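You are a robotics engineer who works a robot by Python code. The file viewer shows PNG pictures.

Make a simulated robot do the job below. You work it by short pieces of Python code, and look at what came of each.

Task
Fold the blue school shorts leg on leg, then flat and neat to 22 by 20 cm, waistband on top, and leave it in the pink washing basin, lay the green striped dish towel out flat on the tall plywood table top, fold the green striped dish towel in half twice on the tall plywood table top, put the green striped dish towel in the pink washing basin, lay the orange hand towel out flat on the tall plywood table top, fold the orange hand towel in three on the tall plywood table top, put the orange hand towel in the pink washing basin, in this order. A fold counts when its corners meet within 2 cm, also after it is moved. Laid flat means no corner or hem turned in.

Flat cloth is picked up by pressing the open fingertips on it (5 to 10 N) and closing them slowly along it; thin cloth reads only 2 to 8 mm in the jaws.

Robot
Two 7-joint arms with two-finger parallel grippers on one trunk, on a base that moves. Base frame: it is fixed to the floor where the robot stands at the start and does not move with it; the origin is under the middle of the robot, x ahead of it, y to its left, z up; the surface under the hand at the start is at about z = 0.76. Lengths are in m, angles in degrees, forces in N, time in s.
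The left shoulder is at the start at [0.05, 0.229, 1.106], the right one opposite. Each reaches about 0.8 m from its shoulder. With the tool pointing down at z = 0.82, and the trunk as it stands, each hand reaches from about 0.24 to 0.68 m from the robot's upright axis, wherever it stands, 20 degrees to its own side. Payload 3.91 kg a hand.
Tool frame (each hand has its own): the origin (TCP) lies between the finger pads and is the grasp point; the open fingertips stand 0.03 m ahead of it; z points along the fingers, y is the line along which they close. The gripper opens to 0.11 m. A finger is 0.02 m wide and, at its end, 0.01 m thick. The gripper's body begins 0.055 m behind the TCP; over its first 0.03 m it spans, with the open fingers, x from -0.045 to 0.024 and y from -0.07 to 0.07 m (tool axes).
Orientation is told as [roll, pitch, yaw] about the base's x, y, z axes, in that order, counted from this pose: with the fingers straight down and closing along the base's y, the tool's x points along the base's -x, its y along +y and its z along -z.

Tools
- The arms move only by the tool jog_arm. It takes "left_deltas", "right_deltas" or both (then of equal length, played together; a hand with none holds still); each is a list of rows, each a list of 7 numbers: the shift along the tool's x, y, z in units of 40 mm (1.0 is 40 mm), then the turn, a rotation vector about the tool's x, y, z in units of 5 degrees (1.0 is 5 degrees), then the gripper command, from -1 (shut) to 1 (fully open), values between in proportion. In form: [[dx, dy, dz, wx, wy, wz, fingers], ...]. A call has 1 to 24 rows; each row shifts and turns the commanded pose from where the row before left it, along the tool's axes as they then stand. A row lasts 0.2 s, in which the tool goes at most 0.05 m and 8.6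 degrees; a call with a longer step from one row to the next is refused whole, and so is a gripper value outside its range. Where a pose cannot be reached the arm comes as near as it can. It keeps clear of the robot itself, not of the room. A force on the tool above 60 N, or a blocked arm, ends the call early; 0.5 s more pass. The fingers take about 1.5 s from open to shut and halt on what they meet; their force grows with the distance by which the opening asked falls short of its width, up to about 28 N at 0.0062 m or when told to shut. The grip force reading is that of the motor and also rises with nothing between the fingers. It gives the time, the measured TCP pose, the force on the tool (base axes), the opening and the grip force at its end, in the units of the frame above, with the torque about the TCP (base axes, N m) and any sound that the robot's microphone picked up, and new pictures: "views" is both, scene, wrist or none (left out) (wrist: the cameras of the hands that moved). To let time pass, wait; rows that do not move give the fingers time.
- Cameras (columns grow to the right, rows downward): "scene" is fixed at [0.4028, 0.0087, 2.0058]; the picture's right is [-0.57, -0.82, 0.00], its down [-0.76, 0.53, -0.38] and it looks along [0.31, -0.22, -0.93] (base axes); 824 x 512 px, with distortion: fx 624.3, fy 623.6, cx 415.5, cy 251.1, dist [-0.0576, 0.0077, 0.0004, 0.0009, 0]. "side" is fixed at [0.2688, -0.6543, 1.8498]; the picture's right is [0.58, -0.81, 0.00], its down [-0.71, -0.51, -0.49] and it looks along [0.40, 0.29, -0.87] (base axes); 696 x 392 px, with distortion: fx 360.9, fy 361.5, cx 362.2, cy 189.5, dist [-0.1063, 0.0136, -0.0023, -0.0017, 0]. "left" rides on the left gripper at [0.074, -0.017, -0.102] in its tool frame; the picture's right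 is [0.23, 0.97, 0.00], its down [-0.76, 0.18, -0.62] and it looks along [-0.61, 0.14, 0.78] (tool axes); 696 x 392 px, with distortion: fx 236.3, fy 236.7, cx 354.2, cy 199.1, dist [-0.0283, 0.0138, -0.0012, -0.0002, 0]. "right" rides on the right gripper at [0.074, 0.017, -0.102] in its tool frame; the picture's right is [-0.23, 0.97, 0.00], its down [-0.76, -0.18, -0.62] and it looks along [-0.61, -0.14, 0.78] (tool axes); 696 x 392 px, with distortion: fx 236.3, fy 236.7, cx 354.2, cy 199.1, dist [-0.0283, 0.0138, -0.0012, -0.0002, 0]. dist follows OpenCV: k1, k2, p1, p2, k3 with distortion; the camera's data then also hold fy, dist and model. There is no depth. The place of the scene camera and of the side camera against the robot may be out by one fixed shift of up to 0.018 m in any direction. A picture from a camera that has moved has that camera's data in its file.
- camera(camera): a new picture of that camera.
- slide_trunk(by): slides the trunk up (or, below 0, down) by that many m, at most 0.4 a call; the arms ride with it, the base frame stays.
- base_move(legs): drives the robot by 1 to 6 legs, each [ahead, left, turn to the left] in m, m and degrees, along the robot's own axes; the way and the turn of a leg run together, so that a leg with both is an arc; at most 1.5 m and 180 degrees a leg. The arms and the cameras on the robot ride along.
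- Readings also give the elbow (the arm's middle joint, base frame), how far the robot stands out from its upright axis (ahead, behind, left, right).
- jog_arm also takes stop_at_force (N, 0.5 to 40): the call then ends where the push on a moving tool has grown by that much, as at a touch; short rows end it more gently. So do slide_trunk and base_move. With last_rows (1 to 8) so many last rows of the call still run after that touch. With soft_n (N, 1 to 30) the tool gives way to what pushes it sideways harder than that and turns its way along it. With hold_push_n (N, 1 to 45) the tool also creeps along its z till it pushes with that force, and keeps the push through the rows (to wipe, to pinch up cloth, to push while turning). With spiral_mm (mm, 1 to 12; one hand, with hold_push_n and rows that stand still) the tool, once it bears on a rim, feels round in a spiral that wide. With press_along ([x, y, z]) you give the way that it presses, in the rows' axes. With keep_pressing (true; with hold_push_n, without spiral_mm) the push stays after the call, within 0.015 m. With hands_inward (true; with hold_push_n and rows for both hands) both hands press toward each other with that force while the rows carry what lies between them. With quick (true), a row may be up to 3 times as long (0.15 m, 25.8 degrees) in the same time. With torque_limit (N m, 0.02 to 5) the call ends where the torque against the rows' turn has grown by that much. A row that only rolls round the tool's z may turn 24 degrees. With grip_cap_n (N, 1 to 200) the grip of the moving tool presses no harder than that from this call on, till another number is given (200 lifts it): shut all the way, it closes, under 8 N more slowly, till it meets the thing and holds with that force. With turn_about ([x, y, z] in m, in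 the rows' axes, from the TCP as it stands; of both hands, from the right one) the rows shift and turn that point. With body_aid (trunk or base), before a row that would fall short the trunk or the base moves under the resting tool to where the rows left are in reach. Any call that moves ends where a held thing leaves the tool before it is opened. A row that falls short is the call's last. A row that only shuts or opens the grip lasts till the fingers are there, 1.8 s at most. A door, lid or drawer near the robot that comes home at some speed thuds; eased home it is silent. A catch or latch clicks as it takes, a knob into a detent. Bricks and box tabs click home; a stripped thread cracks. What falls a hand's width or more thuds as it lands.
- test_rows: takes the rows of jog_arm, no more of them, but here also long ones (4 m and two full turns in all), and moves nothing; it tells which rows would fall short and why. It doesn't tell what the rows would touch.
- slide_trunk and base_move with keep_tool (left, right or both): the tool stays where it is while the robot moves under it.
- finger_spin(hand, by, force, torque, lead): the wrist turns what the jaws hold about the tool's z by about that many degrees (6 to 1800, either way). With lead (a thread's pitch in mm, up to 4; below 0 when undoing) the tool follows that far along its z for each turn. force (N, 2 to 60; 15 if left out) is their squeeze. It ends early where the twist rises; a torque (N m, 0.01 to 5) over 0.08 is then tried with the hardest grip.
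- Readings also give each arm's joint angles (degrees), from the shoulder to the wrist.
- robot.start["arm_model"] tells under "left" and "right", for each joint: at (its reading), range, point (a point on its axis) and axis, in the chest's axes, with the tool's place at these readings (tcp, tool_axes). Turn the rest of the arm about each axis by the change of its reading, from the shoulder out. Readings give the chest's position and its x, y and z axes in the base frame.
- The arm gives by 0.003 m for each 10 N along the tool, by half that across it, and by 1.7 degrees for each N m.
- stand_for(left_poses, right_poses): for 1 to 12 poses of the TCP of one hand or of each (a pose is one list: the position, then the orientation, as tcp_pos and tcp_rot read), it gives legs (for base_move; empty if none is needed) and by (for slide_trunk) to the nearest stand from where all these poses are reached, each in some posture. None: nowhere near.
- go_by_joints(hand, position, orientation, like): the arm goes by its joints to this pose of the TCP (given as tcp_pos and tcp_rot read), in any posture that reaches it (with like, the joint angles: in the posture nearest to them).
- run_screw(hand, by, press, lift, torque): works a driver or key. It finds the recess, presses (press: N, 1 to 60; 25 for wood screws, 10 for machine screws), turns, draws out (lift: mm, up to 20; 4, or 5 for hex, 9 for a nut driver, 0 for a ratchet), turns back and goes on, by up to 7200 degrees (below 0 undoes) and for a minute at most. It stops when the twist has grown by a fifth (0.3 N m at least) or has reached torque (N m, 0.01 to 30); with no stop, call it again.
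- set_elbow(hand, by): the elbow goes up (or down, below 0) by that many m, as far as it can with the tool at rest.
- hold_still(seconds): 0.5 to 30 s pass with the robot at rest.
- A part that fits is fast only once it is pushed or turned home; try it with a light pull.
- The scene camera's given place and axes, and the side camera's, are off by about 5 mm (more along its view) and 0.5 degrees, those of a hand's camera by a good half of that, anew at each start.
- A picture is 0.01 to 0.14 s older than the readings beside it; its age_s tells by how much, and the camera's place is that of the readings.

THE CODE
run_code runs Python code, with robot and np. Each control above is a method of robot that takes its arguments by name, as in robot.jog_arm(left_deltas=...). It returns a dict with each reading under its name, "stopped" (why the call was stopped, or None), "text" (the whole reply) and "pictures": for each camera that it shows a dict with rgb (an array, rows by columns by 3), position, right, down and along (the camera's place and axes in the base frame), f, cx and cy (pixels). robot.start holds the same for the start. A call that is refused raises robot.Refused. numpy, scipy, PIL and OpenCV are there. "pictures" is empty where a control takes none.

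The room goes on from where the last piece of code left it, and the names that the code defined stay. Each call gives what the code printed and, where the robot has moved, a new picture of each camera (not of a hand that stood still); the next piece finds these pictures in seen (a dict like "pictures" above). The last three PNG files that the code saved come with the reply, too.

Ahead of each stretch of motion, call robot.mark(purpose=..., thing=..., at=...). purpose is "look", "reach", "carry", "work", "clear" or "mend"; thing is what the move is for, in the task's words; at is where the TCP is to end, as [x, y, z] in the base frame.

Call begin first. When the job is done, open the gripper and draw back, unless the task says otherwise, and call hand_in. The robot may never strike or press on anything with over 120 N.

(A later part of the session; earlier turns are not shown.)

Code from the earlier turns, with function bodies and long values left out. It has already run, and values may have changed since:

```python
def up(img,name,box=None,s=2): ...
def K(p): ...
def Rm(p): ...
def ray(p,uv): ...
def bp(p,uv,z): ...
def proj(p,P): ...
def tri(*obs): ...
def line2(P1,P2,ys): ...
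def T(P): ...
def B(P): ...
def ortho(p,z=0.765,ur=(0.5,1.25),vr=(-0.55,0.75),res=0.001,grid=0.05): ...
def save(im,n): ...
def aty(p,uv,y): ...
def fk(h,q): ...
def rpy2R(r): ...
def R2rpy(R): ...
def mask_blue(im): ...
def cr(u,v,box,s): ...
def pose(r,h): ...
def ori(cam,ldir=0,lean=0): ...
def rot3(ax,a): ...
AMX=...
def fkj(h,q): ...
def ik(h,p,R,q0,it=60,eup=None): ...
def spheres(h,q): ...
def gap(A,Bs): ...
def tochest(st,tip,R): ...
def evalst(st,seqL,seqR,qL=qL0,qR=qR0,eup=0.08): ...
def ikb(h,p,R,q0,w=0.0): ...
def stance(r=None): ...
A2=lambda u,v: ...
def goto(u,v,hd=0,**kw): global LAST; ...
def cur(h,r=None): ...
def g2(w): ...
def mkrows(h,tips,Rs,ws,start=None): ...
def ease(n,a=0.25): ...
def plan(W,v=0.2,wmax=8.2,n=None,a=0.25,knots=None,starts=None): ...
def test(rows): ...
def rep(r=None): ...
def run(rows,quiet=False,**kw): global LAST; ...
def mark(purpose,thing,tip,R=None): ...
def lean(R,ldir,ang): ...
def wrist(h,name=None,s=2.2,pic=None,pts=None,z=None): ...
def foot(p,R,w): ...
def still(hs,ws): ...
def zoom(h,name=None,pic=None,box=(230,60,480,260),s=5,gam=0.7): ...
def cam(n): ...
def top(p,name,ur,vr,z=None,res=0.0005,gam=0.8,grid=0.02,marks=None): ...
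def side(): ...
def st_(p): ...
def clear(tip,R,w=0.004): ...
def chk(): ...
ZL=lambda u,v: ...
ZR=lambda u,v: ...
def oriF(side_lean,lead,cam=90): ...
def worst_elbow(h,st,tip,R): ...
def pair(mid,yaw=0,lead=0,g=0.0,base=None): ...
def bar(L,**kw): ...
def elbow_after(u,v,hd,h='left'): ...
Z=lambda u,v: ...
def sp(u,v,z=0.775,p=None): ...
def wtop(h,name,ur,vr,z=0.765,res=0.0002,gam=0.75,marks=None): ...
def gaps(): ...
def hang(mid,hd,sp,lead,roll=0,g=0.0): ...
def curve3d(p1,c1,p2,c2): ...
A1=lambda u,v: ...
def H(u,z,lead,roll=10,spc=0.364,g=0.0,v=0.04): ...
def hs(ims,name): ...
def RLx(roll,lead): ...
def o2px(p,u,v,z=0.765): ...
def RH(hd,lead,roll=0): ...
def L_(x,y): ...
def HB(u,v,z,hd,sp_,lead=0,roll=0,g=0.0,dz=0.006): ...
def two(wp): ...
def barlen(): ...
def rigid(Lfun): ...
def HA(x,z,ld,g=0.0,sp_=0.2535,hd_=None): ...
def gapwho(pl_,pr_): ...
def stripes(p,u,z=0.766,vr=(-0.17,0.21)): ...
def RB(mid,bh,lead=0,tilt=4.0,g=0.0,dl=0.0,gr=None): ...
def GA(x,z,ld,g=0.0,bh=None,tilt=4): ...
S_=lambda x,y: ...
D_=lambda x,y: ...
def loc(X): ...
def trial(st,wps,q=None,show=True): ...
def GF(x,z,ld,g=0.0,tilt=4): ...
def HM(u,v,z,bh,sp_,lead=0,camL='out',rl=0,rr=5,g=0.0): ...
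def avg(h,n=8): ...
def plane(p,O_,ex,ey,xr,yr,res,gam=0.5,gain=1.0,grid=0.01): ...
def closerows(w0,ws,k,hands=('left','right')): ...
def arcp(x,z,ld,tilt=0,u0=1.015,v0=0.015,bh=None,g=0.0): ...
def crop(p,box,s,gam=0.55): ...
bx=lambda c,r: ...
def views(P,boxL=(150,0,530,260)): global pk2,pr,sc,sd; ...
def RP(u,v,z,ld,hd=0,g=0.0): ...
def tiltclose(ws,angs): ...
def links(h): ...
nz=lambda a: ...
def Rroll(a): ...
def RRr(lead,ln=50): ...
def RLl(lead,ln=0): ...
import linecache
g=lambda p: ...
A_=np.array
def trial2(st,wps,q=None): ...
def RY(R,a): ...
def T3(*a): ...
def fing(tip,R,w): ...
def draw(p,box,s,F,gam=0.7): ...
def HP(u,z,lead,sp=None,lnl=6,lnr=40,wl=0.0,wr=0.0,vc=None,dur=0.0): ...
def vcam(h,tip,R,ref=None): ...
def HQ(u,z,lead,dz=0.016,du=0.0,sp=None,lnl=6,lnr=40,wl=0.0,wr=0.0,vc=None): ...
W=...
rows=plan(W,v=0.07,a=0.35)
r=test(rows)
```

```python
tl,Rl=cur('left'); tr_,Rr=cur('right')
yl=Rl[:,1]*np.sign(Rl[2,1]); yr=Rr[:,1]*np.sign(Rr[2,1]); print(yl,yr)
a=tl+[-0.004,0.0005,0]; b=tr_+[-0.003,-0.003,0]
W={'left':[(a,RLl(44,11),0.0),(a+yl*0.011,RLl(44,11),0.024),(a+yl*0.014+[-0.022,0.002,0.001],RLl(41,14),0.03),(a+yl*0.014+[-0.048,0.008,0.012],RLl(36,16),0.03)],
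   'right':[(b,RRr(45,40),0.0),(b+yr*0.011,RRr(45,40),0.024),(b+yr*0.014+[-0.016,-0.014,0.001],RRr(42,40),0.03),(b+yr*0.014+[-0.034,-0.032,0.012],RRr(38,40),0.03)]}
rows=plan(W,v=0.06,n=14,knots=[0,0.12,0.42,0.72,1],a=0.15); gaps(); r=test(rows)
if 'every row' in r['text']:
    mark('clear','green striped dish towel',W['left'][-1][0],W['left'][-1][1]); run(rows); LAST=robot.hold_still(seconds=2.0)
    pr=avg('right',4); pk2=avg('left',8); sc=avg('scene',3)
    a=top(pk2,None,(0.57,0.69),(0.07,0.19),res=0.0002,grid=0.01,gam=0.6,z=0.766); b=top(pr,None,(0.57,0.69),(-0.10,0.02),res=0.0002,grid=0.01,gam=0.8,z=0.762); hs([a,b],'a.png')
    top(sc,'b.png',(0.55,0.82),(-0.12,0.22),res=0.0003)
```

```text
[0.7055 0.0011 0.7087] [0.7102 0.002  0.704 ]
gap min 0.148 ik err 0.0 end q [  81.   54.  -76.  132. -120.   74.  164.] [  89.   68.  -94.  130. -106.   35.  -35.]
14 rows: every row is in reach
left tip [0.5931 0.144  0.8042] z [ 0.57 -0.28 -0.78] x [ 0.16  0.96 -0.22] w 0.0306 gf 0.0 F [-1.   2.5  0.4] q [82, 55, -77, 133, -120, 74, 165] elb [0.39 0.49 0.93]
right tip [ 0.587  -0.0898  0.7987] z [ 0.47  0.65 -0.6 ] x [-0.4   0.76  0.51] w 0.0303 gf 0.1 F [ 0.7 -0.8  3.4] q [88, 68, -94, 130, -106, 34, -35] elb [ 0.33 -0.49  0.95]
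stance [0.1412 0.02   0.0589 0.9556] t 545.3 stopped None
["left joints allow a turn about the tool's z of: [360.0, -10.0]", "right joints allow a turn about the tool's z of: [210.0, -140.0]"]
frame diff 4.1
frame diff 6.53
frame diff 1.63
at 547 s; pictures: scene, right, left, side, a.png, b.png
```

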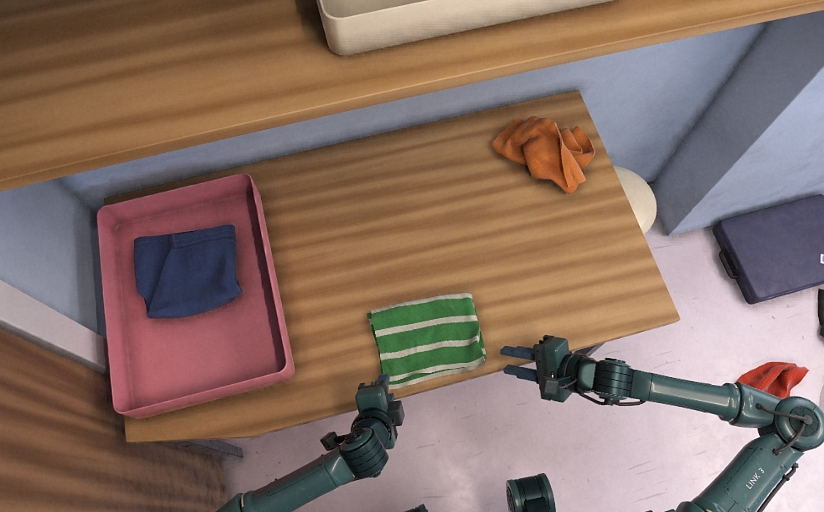

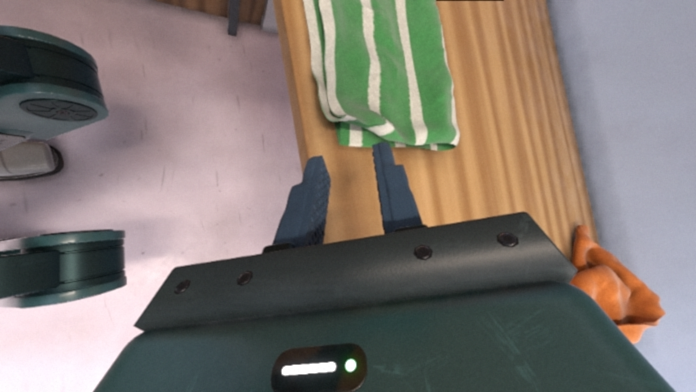

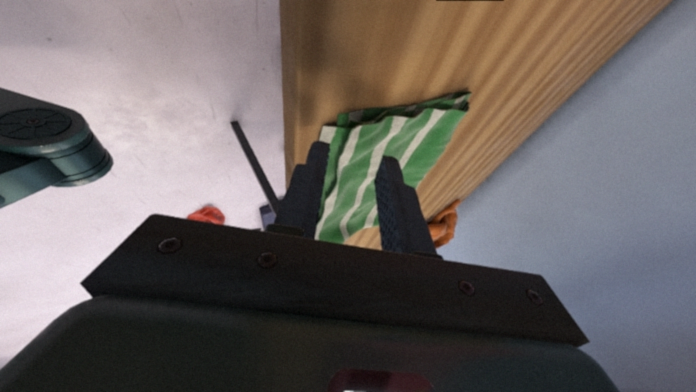

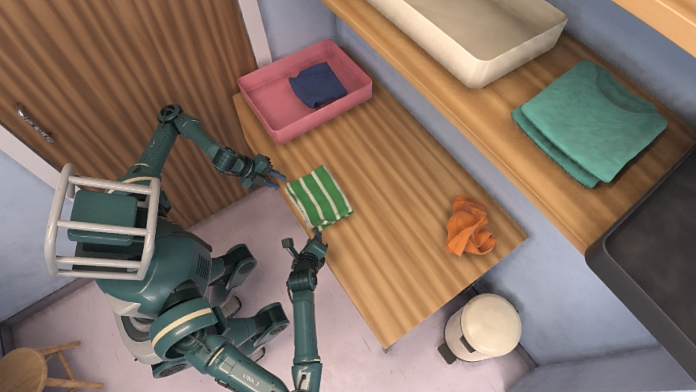

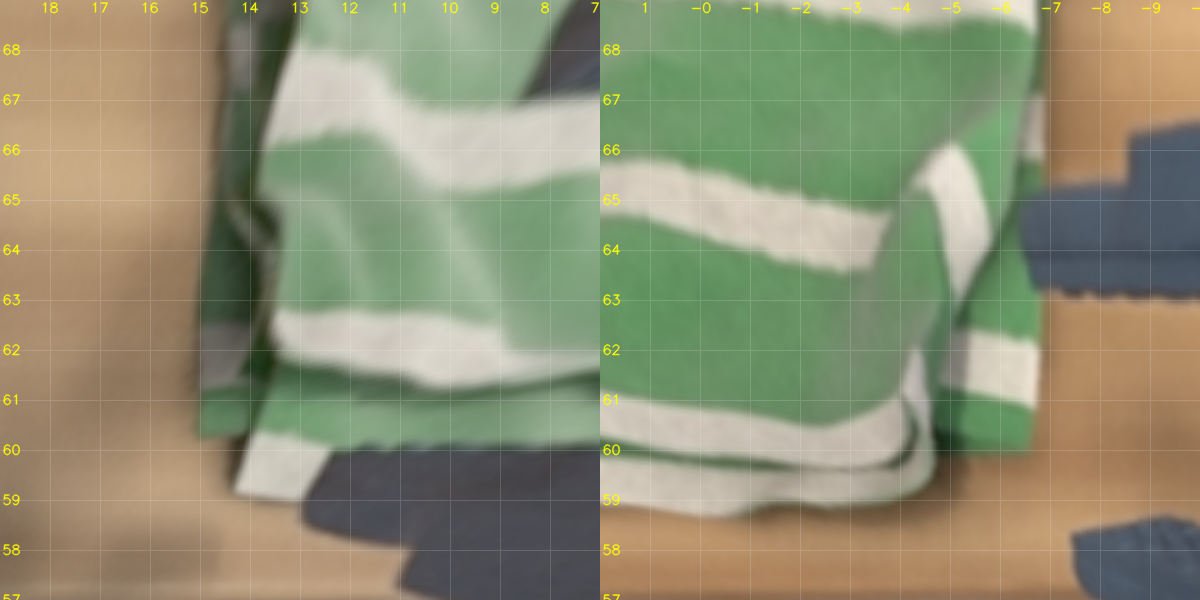

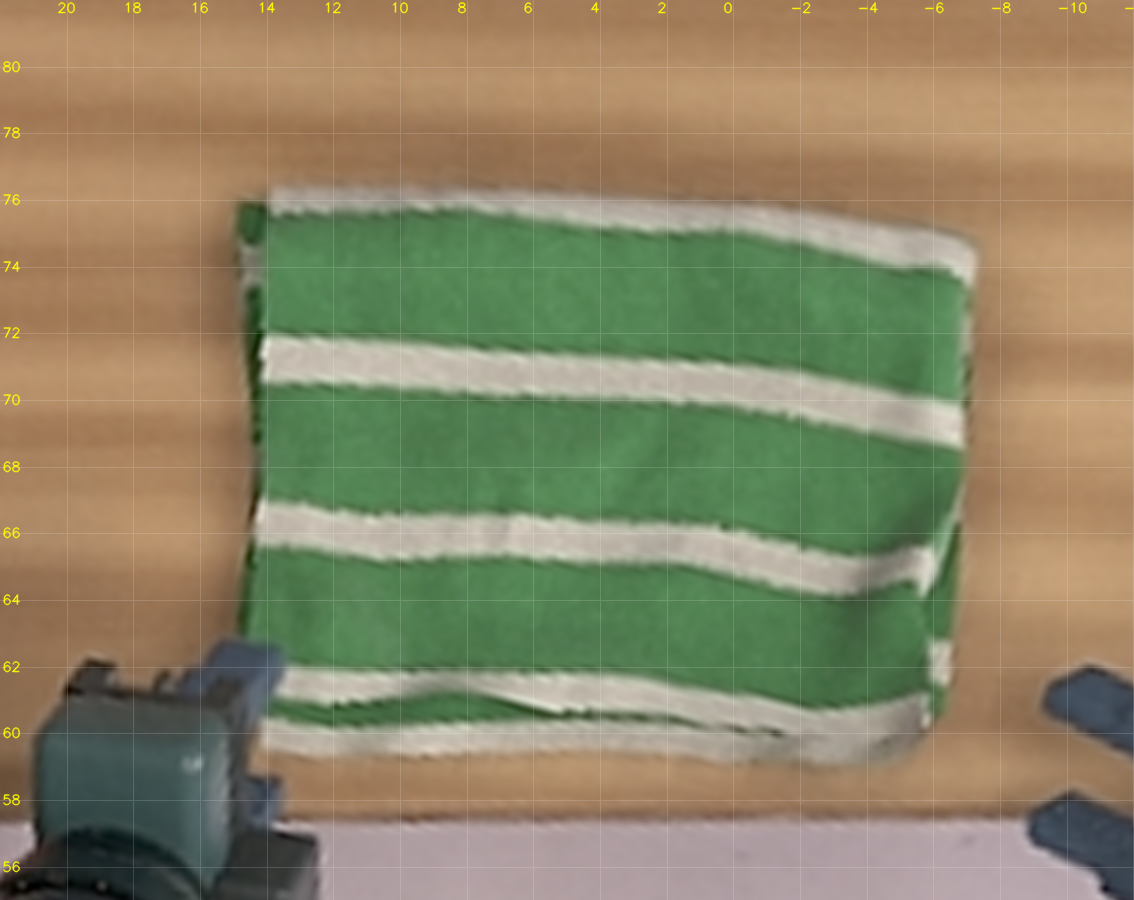

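```python
PL_A=pk2; PR_A=pr; SC_A=sc
sdd=[side() for _ in range(4)]; sd=dict(sdd[0]); sd['rgb']=np.mean([s['rgb'] for s in sdd],0); SD_A=sd
save(crop(pk2,(305,85,405,165),12,0.55),'a.png'); save(crop(pr,(305,75,425,165),10,0.7),'b.png')
c=proj(sc,B([0.62,-0.05,0.77]))[0].astype(int); c2=proj(sd,B([0.62,-0.05,0.77]))[0].astype(int)
hs([crop(sc,(c[0]-25,c[1]-25,c[0]+20,c[1]+20),16,0.8),crop(sd,(c2[0]-15,c2[1]-15,c2[0]+15,c2[1]+15),24,0.8)],'c.png')
```

```text
at 547 s; pictures: a.png, b.png, c.png
```

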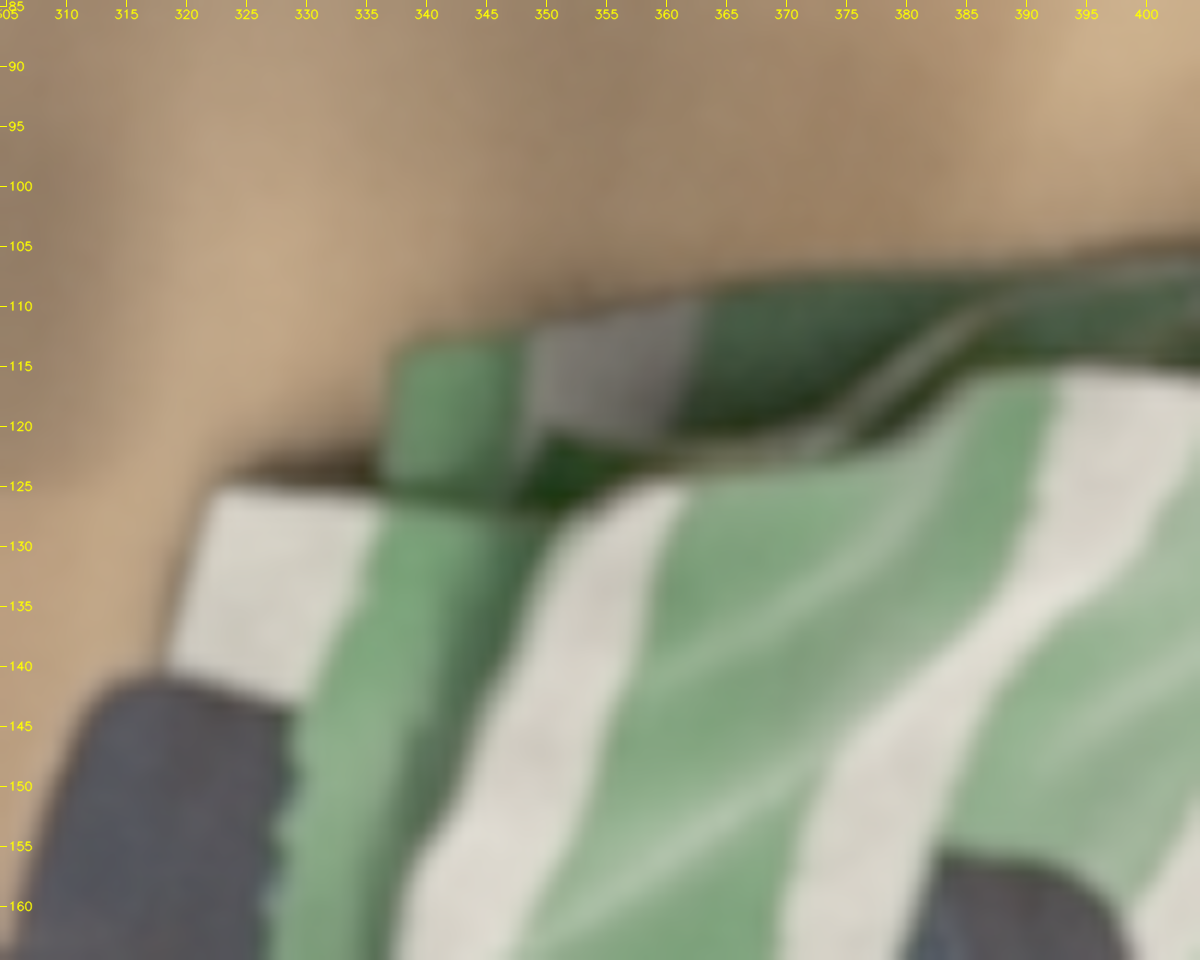

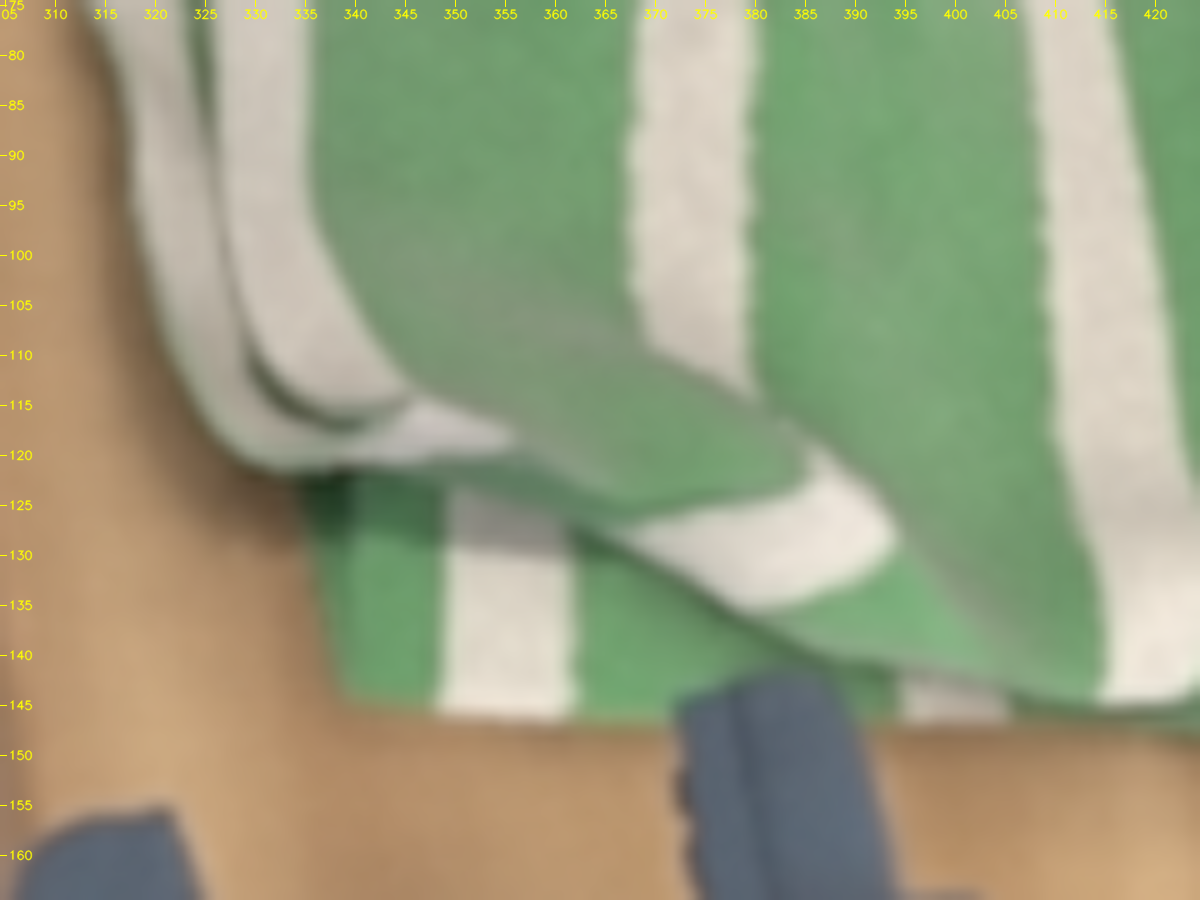

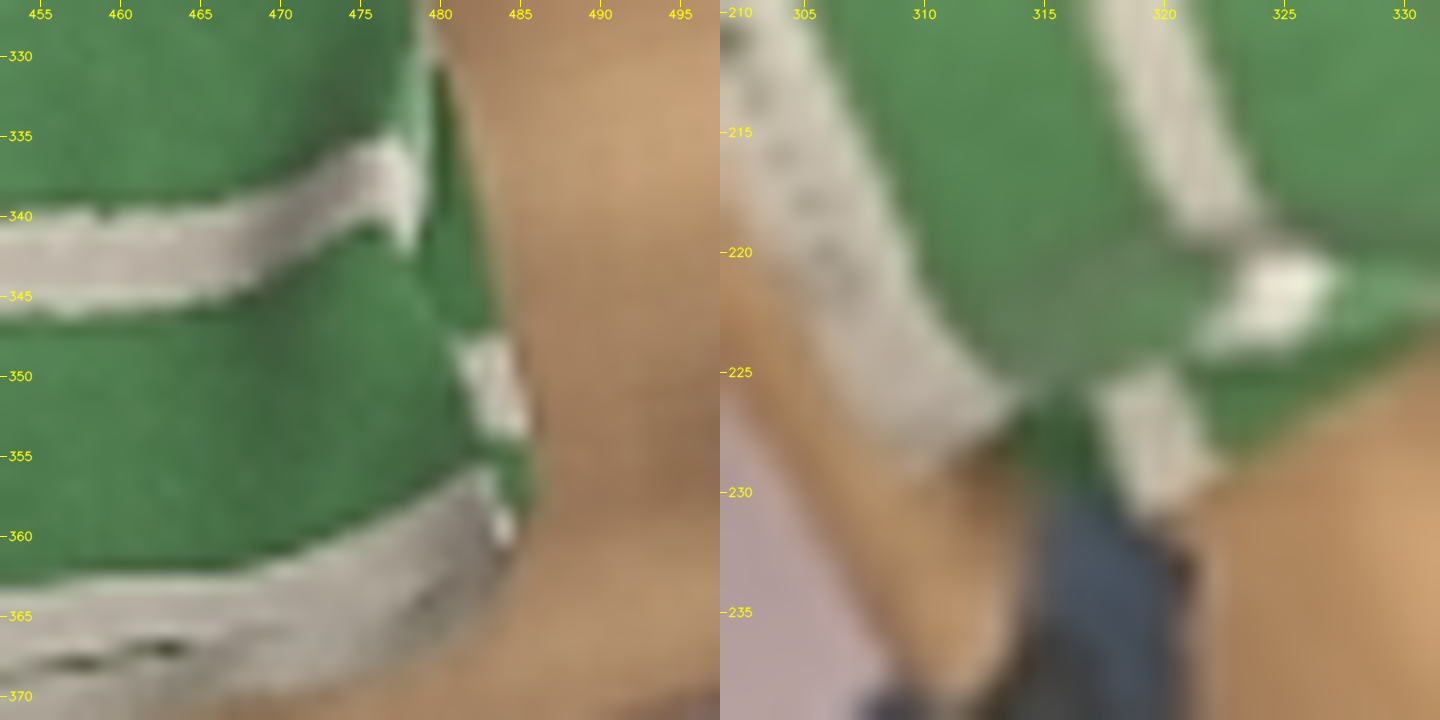

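```python
rep()
for nm,a in (('apex',((PR_A,(346,114.5)),(SC_A,(484,360)))),('apex in',((PR_A,(357,119)),(SC_A,(483,356)))),('ridge',((PR_A,(385,121)),(SC_A,(476.5,340.5)))),('crease s1',((PR_A,(366,127)),(SC_A,(478,342.5)))),('L end',((PR_A,(339,144.5)),(SC_A,(486.5,358.5))))):
    X,e=tri(*a); print(nm,T(X).round(4),e)
for nm,px in (('L1',(337.5,113)),('L0',(349.5,120)),('R0',(322.5,125)),('R1',(352,127.5))):
    print(nm,[T(bp(PL_A,px,z)).round(4).tolist() for z in (0.764,0.767,0.770,0.774,0.778)])
print(T(PL_A['position']))
c=proj(SC_A,B([0.605,0.13,0.765]))[0].astype(int); c2=proj(SD_A,B([0.605,0.13,0.765]))[0].astype(int)
hs([crop(SC_A,(c[0]-20,c[1]-25,c[0]+25,c[1]+20),16,0.8),crop(SD_A,(c2[0]-15,c2[1]-15,c2[0]+15,c2[1]+15),24,0.8)],'c.png')
```

```text
left tip [0.5933 0.144  0.8039] z [ 0.57 -0.28 -0.78] x [ 0.16  0.96 -0.22] w 0.0306 gf 0.2 F [-1.1  2.4  0.3] q [82, 54, -77, 133, -120, 74, 165] elb [0.39 0.49 0.93]
right tip [ 0.5872 -0.0897  0.7986] z [ 0.47  0.65 -0.6 ] x [-0.4   0.76  0.51] w 0.0303 gf 0.1 F [ 0.6 -0.7  3.4] q [88, 68, -94, 130, -106, 34, -35] elb [ 0.33 -0.49  0.95]
stance [0.1412 0.02   0.0589 0.9556] t 547.3 stopped None
apex [ 0.5976 -0.0529  0.7866] [0.0017, 0.0017]
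apex in [ 0.6071 -0.0542  0.7841] [0.0007, 0.0007]
ridge [ 0.6417 -0.0515  0.7755] [0.0018, 0.0018]
crease s1 [ 0.6369 -0.0529  0.7595] [0.0062, 0.0062]
L end [ 0.6054 -0.0641  0.7543] [0.0014, 0.0014]
L1 [[0.6039, 0.1495, 0.764], [0.6016, 0.1521, 0.767], [0.5994, 0.1547, 0.77], [0.5964, 0.1582, 0.774], [0.5935, 0.1616, 0.778]]
L0 [[0.6162, 0.1408, 0.764], [0.6136, 0.1436, 0.767], [0.6111, 0.1464, 0.77], [0.6077, 0.1502, 0.774], [0.6043, 0.154, 0.778]]
R0 [[0.5929, 0.1416, 0.764], [0.5909, 0.1444, 0.767], [0.589, 0.1472, 0.77], [0.5864, 0.151, 0.774], [0.5838, 0.1547, 0.778]]
R1 [[0.6205, 0.1326, 0.764], [0.6179, 0.1356, 0.767], [0.6152, 0.1387, 0.77], [0.6117, 0.1427, 0.774], [0.6081, 0.1468, 0.778]]
[0.5169 0.2511 0.881 ]
at 547 s; pictures: c.png
```

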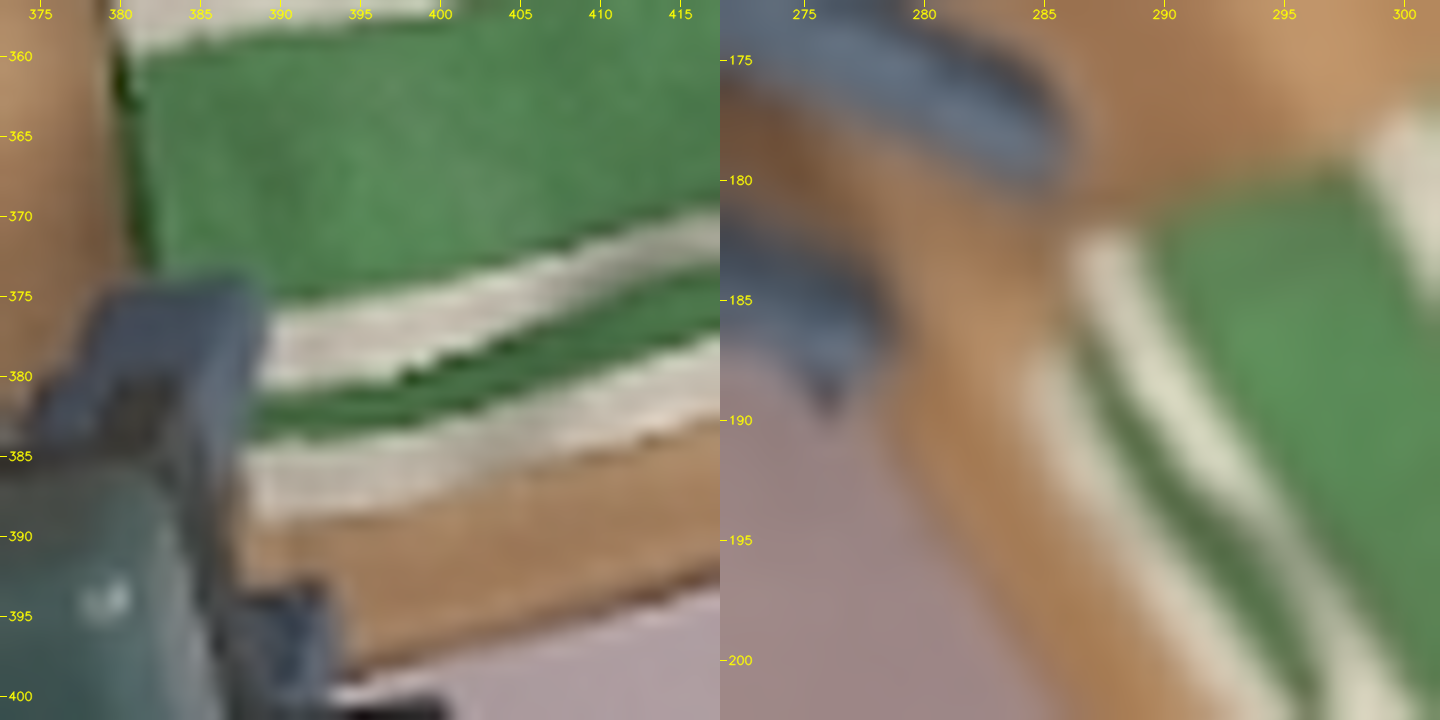

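```python
ks=sorted([k for k in linecache.cache if k.startswith('code')],key=lambda s:int(s[4:]))
print(ks[-1])
i0=[i for i,k in enumerate(ks) if 'print(datetime.datetime.utcnow())' in ''.join(linecache.cache[k][2]) and 'RLl, RRr' in ''.join(linecache.cache[k][2])][0]
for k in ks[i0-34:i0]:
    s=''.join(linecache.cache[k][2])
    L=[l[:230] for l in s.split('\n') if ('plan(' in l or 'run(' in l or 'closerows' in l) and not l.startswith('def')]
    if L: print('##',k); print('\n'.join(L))
```

```text
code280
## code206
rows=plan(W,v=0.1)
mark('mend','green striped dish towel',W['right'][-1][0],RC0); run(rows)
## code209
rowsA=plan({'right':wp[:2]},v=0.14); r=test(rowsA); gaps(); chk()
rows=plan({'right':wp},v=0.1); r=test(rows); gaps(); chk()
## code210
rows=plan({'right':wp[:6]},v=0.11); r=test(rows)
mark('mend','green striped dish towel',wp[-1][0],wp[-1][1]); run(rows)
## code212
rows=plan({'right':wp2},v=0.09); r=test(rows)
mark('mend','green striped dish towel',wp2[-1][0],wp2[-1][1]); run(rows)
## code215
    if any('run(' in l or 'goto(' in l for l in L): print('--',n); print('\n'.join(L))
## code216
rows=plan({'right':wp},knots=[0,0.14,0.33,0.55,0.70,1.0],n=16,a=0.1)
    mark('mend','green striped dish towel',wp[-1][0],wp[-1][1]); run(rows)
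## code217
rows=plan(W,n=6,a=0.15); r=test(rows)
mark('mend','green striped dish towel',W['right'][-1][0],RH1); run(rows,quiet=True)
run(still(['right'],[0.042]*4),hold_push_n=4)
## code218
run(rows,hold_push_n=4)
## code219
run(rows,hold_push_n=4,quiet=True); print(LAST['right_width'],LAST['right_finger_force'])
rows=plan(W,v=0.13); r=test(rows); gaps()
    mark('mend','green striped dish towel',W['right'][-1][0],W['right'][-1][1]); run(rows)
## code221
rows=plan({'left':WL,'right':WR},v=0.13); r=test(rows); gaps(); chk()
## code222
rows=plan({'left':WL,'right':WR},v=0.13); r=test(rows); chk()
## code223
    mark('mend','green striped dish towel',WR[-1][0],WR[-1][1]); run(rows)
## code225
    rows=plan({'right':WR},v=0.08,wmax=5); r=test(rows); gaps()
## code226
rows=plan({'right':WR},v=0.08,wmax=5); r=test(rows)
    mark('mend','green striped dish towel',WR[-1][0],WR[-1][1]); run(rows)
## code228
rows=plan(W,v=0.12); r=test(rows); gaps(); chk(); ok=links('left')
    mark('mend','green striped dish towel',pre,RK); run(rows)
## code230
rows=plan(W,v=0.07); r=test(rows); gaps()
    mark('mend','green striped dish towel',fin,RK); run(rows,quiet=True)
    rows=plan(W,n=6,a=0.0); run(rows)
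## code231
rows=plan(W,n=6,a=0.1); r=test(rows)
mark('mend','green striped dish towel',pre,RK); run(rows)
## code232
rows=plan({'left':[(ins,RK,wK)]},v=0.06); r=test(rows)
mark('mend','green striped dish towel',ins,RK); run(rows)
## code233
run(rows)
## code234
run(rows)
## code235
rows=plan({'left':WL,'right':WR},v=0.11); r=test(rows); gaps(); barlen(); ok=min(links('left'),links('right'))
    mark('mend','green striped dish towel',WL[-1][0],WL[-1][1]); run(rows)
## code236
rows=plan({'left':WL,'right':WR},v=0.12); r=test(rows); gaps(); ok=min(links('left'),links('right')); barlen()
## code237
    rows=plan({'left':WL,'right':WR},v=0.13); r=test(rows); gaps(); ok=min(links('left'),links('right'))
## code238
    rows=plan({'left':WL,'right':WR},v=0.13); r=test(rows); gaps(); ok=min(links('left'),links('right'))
at 547 s; pictures: none, as the robot has not moved
```

```python
def PP(u,z,lead,lnl=18,lnr=28,vl=0.132,vr=-0.045,wl=0.0,wr=0.0,dz=-0.007,du=0.0):
    return (A_([u,vl,z]),RLl(lead,lnl),wl),(A_([u+du,vr,z+dz]),RRr(lead,lnr),wr)
def score(st,wps,q=None):
    ql=np.array(LAST['left_joint angles']) if q is None else q[0]; qr=np.array(LAST['right_joint angles']) if q is None else q[1]; E=0; M=99
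    for w in wps:
        ql,e1=ikb('left',*tochest(st,w[0][0],w[0][1]),ql); qr,e2=ikb('right',*tochest(st,w[1][0],w[1][1]),qr); E=max(E,e1,e2)
        for h,q_ in(('left',ql),('right',qr)):
            rg=AMX[h]['rg']; M=min(M,np.minimum(q_-rg[:,0],rg[:,1]-q_)[[3,4,5,6]].min())
    return round(E,4),round(M),ql.round().astype(int),qr.round().astype(int)
for lnl in (15,25):
  wps=[PP(0.64,0.775,20,lnl),PP(0.59,0.775,25,lnl),PP(0.555,0.77,45,lnl),PP(0.55,0.76,58,lnl),PP(0.567,0.767,58,lnl)]
  for su in (0.03,0.08,0.14):
    for hd in (0,12):
        for zc in (0.85,0.955):
            print(lnl,su,hd,zc,score([su,0.02-0.08*hd/12,hd,zc],wps), score([su,0.02-0.08*hd/12,hd,zc],[PP(0.64,0.86,35,lnl),PP(0.76,0.92,25,lnl)])[:2])
```

```text
15 0.03 0 0.85 (np.float64(0.0), 9, array([  79,   48,  -71,  126, -141,   71,  161]), array([  87,   49,  -84,  123, -138,   51,  -16])) (np.float64(0.0272), 6)
15 0.03 0 0.955 (np.float64(0.0022), 3, array([  66,   49,  -79,  124, -160,   63,  167]), array([  67,   48,  -82,  120, -158,   46,  -13])) (np.float64(0.0032), 6)
15 0.03 12 0.85 (np.float64(0.0), 13, array([  74,   44,  -65,  116, -133,   61,  143]), array([  94,   50,  -91,  128, -145,   62,    0])) (np.float64(0.0581), 6)
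15 0.03 12 0.955 (np.float64(0.0133), 3, array([  60,   44,  -69,  115, -149,   52,  147]), array([  50,   46,  -62,  125, -161,   63,  -18])) (np.float64(0.0345), 6)
15 0.08 0 0.85 (np.float64(0.0), 3, array([  80,   51,  -72,  136, -141,   76,  167]), array([  90,   52,  -87,  133, -142,   56,   -8])) (np.float64(0.0), 24)
15 0.08 0 0.955 (np.float64(0.0097), 3, array([  63,   52,  -77,  134, -161,   69,  169]), array([  32,   40,  -46,  130, -158,   61,  -38])) (np.float64(0.0), 22)
15 0.08 12 0.85 (np.float64(0.0), 3, array([  74,   50,  -66,  127, -134,   64,  149]), array([  97,   50,  -94,  137, -147,   69,    8])) (np.float64(0.0245), 6)
15 0.08 12 0.955 (np.float64(0.0223), 3, array([  60,   51,  -72,  126, -153,   54,  154]), array([  66,   49,  -81,  133, -161,   67,   -3])) (np.float64(0.0), 14)
15 0.14 0 0.85 (np.float64(0.0423), 3, array([  43,   19,  -28,  141, -154,  112,  133]), array([ 106,   53, -101,  141, -140,   56,    3])) (np.float64(0.0), 18)
15 0.14 0 0.955 (np.float64(0.0368), 3, array([  58,   52,  -75,  141, -161,   76,  169]), array([  10,   26,  -28,  141, -161,   72,  -57])) (np.float64(0.0), 14)
15 0.14 12 0.85 (np.float64(0.0409), 3, array([  76,   57,  -67,  140, -135,   66,  156]), array([ 118,   40, -110,  141, -139,   70,   23])) (np.float64(0.0), 22)
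15 0.14 12 0.955 (np.float64(0.0282), 3, array([  53,   56,  -68,  138, -158,   59,  157]), array([ 125,   12, -143,  141, -161,   72,   66])) (np.float64(0.0), 20)
25 0.03 0 0.85 (np.float64(0.0), 16, array([  71,   53,  -63,  124, -134,   58,  151]), array([  87,   49,  -84,  123, -138,   51,  -16])) (np.float64(0.0258), 6)
25 0.03 0 0.955 (np.float64(0.0), 3, array([  56,   53,  -67,  122, -152,   49,  155]), array([  67,   48,  -82,  120, -158,   46,  -13])) (np.float64(0.0032), 6)
25 0.03 12 0.85 (np.float64(0.0), 13, array([  67,   46,  -57,  113, -121,   53,  129]), array([  94,   50,  -91,  128, -145,   62,    0])) (np.float64(0.0598), 6)
25 0.03 12 0.955 (np.float64(0.0133), 3, array([  54,   46,  -61,  111, -133,   41,  129]), array([  50,   46,  -62,  125, -161,   63,  -18])) (np.float64(0.0377), 6)
25 0.08 0 0.85 (np.float64(0.0), 5, array([  72,   58,  -65,  135, -136,   62,  158]), array([  90,   52,  -87,  133, -142,   56,   -8])) (np.float64(0.0), 26)
25 0.08 0 0.955 (np.float64(0.0001), 3, array([  51,   57,  -66,  133, -158,   53,  160]), array([  32,   40,  -46,  130, -158,   61,  -38])) (np.float64(0.0), 31)
25 0.08 12 0.85 (np.float64(0.0), 3, array([  67,   53,  -59,  124, -123,   53,  136]), array([  97,   50,  -94,  137, -147,   69,    8])) (np.float64(0.026), 6)
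25 0.08 12 0.955 (np.float64(0.0223), 3, array([  53,   53,  -63,  122, -139,   41,  138]), array([  66,   49,  -81,  133, -161,   67,   -3])) (np.float64(0.0021), 6)
25 0.14 0 0.85 (np.float64(0.0403), 3, array([ 102,   63,  -94,  141, -130,   54,  169]), array([ 106,   53, -101,  141, -140,   56,    3])) (np.float64(0.0), 24)
25 0.14 0 0.955 (np.float64(0.0277), 3, array([  42,   60,  -61,  141, -161,   55,  160]), array([  10,   26,  -28,  141, -161,   72,  -57])) (np.float64(0.0), 22)
25 0.14 12 0.85 (np.float64(0.0409), 3, array([  68,   62,  -60,  137, -125,   52,  144]), array([ 118,   40, -110,  141, -139,   70,   23])) (np.float64(0.0), 24)
25 0.14 12 0.955 (np.float64(0.0282), 3, array([  51,   62,  -66,  134, -147,   41,  148]), array([ 125,   12, -143,  141, -161,   72,   66])) (np.float64(0.0), 20)
at 547 s; pictures: none, as the robot has not moved
```

```python
RLp=RLl(4,4); RRp=RRr(4,8)
W={'left':[(A_([0.615,0.140,0.812]),RLl(20,10),0.015),(A_([0.640,0.134,0.800]),RLp,0.002)],'right':[(A_([0.612,-0.062,0.822]),RRr(22,24),0.015),(A_([0.640,-0.034,0.798]),RRp,0.002)]}
rows=plan(W,v=0.1); gaps(); chk(); r=test(rows)
if 'every row' in r['text']:
    mark('mend','green striped dish towel',[0.640,0.134,0.769],RLp); run(rows)
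    PL_B=avg('left',8); PR_B=avg('right',4)
    save(crop(PL_B,(260,80,400,190),9,0.55),'a.png'); save(crop(PR_B,(260,110,420,240),8,0.7),'b.png')
```

```text
gap min 0.019 ik err 0.0 end q [ 90.  32. -78.  93. -91.  96. 151.] [102.  26. -95.  90. -79.  81. -27.]
left body over table 0.071 to basin 0.102 top 1.072
right body over table 0.036 to basin 0.284 top 1.075
7 rows: every row is in reach
left tip [0.6401 0.1336 0.8002] z [ 0.07 -0.07 -1.  ] x [ 0.    1.   -0.07] w 0.0 gf 20.6 F [-0.8  1.3 -0.4] q [91, 32, -80, 93, -90, 95, 151] elb [0.46 0.4  0.96]
right tip [ 0.6404 -0.035   0.7972] z [ 0.07  0.13 -0.99] x [-0.01  0.99  0.13] w 0.0 gf 21.0 F [ 0.1  0.1 -0.2] q [102, 25, -96, 89, -79, 81, -27] elb [ 0.47 -0.32  1.01]
stance [0.1409 0.0201 0.0589 0.956 ] t 549.2 stopped None
["left joints allow a turn about the tool's z of: [320.0, -20.0]", "right joints allow a turn about the tool's z of: [200.0, -140.0]"]
frame diff 7.77
frame diff 4.77
at 549 s; pictures: scene, right, left, side, a.png, b.png
```

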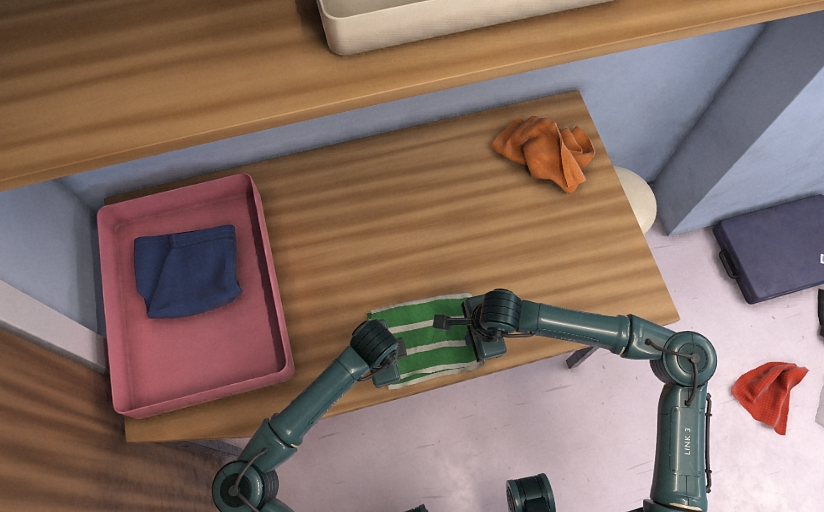

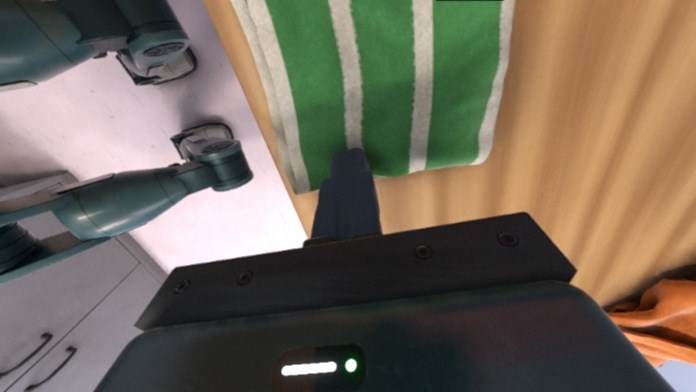

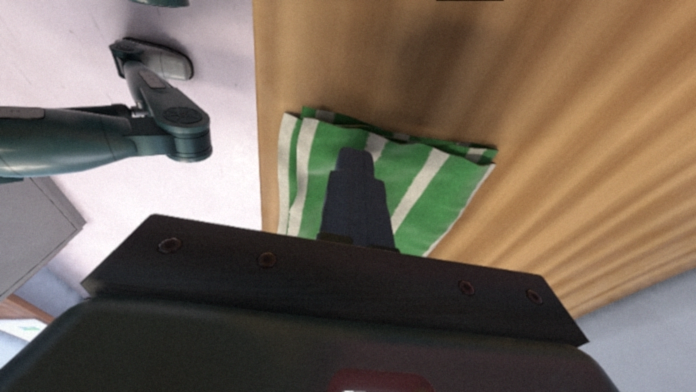

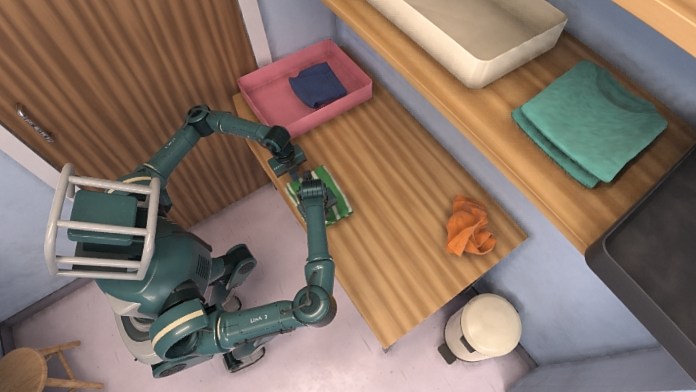

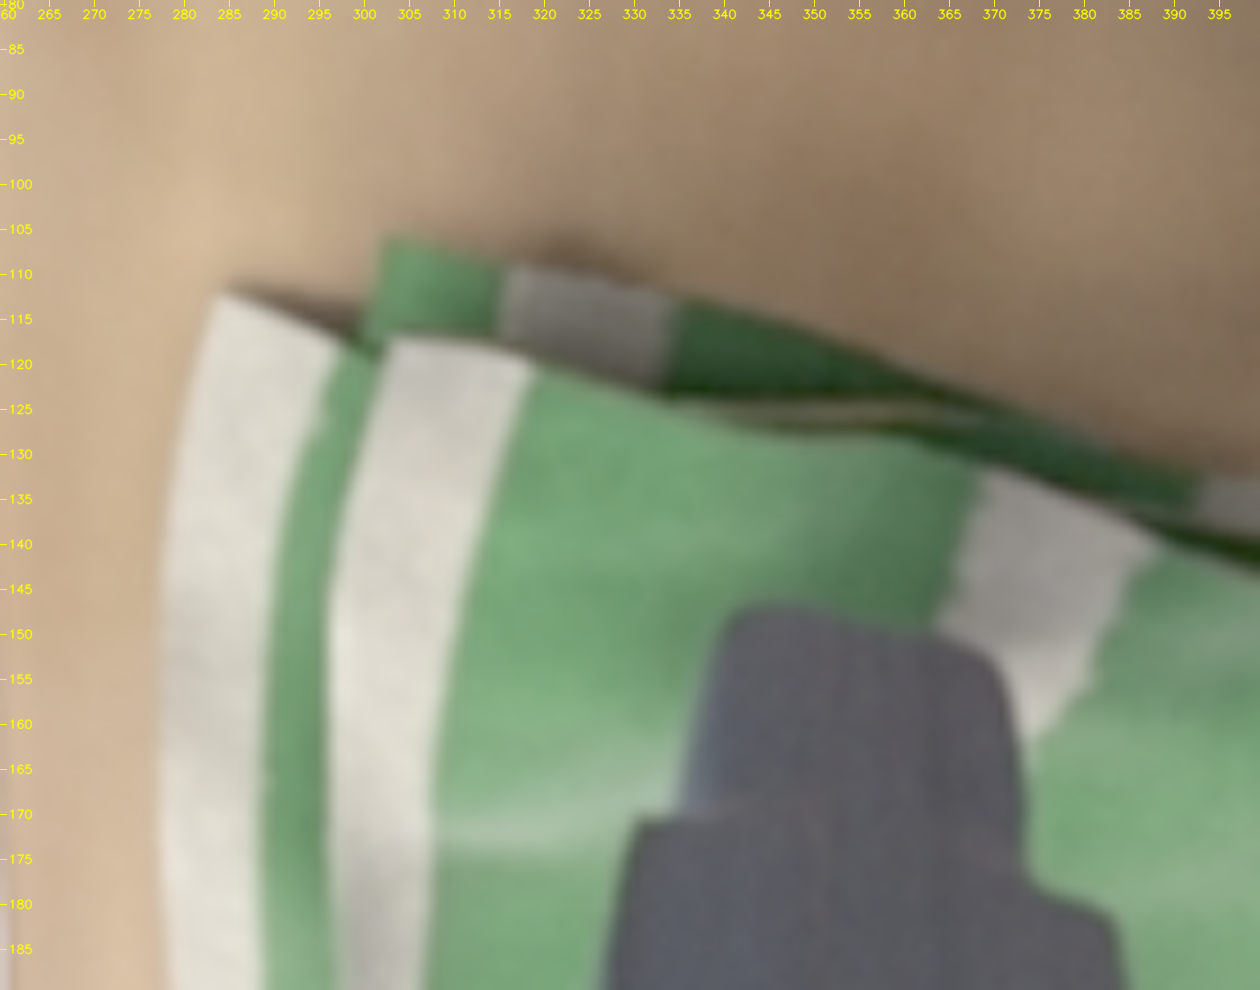

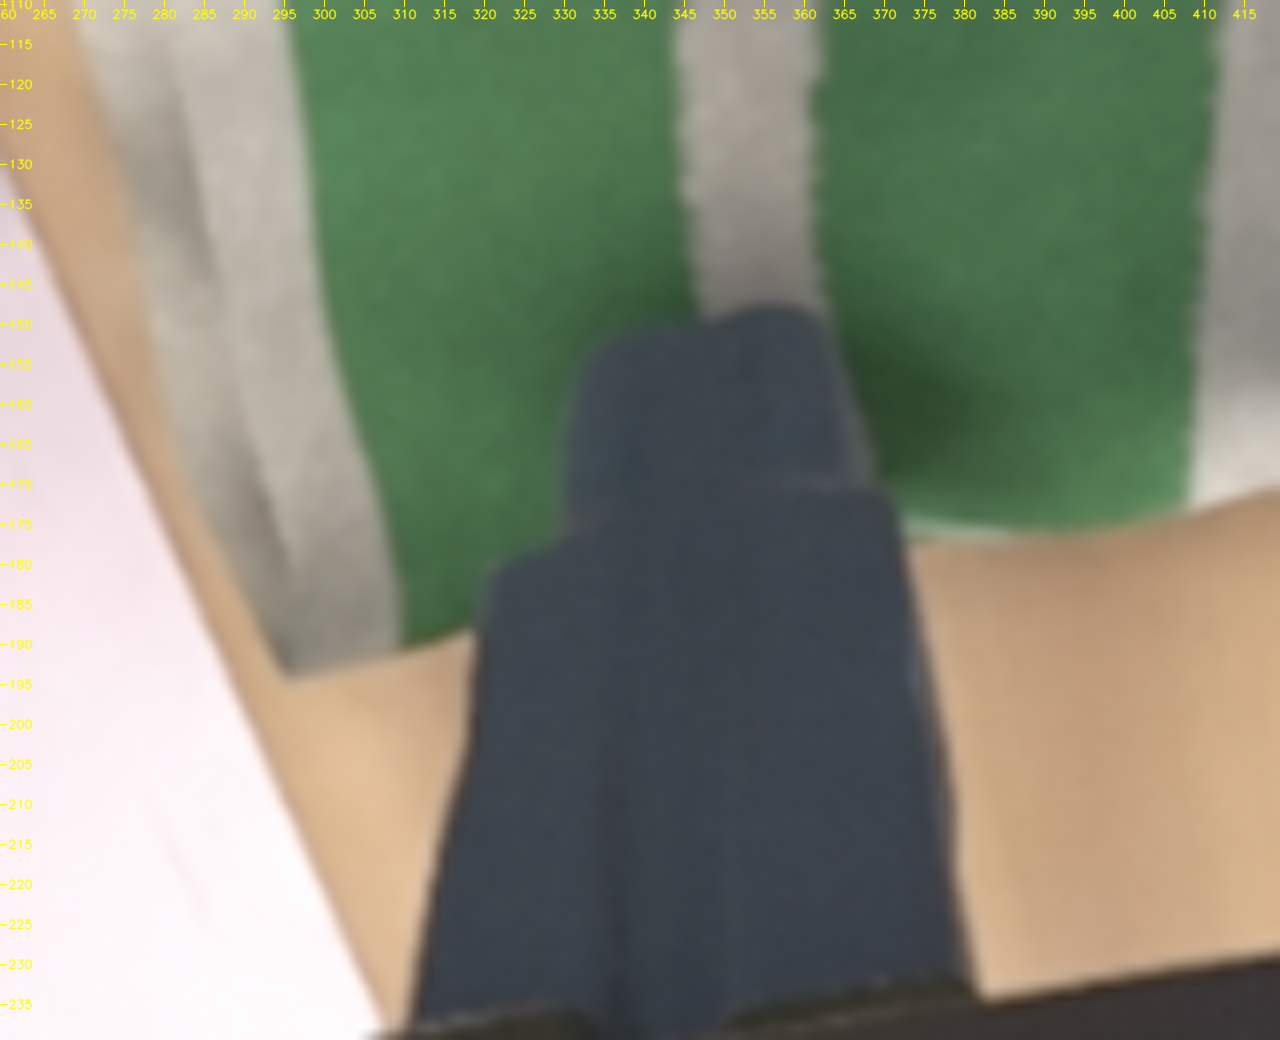

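```python
C={}
for nm,a in (('L1',((PL_A,(337.5,113)),(PL_B,(302.5,105.5)))),('R0',((PL_A,(322.5,125)),(PL_B,(283.5,112)))),('R1',((PL_A,(352,127.5)),(PL_B,(302.5,117)))),('R1 s',((PL_A,(362.5,124.5)),(PL_B,(319,119.5)))),('apex',((PR_A,(346,114.5)),(PR_B,(296,194))))):
    X,e=tri(*a); C[nm]=T(X); print(nm,T(X).round(4),e)
print('R0-R1',np.linalg.norm(C['R0']-C['R1']).round(4))
W={'left':[(A_([0.638,0.135,0.775]),None,0.002)],'right':[(A_([0.638,-0.041,0.778]),None,0.002),(A_([0.637,-0.055,0.767]),None,0.002)]}
W['left']=[(A_([0.639,0.134,0.785]),None,0.002)]+W['left']
rows=plan(W,v=0.04); gaps(); r=test(rows)
if 'every row' in r['text']:
    run(rows,quiet=True); run(still(['left','right'],[0.002]*5),hold_push_n=5)
    pk2=avg('left',8); pr=avg('right',4)
    save(crop(pk2,(260,80,400,190),9,0.55),'a.png'); save(crop(pr,(260,110,420,240),8,0.7),'b.png')
```

```text
L1 [0.6031 0.149  0.7649] [0.0011, 0.0011]
R0 [0.591  0.1426 0.7665] [0.0012, 0.0012]
R1 [0.605  0.1488 0.7814] [0.0012, 0.0012]
R1 s [0.6151 0.1482 0.78  ] [0.0009, 0.0009]
apex [ 0.5945 -0.0526  0.7884] [0.0006, 0.0006]
R0-R1 0.0214
gap min 0.02 ik err 0.0 end q [ 89.  33. -81.  94. -92.  93. 151.] [ 99.  29. -97.  93. -82.  78. -27.]
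6 rows: every row is in reach
left tip [0.6382 0.1351 0.7679] z [ 0.07 -0.07 -1.  ] x [ 0.    1.   -0.07] w 0.0 gf 20.7 F [-1.   1.8  4.4] q [88, 33, -82, 94, -93, 92, 151] elb [0.46 0.4  0.95]
right tip [ 0.6372 -0.0528  0.7599] z [ 0.07  0.14 -0.99] x [-0.01  0.99  0.14] w 0.0 gf 20.2 F [-0.5 -1.2  5.5] q [98, 29, -98, 93, -83, 77, -27] elb [ 0.47 -0.34  0.99]
stance [0.1403 0.0202 0.0535 0.9562] t 552.1 stopped None
["left joints allow a turn about the tool's z of: [320.0, -20.0]", "right joints allow a turn about the tool's z of: [200.0, -140.0]"]
frame diff 4.41
frame diff 3.42
at 552 s; pictures: scene, right, left, side, a.png, b.png
```

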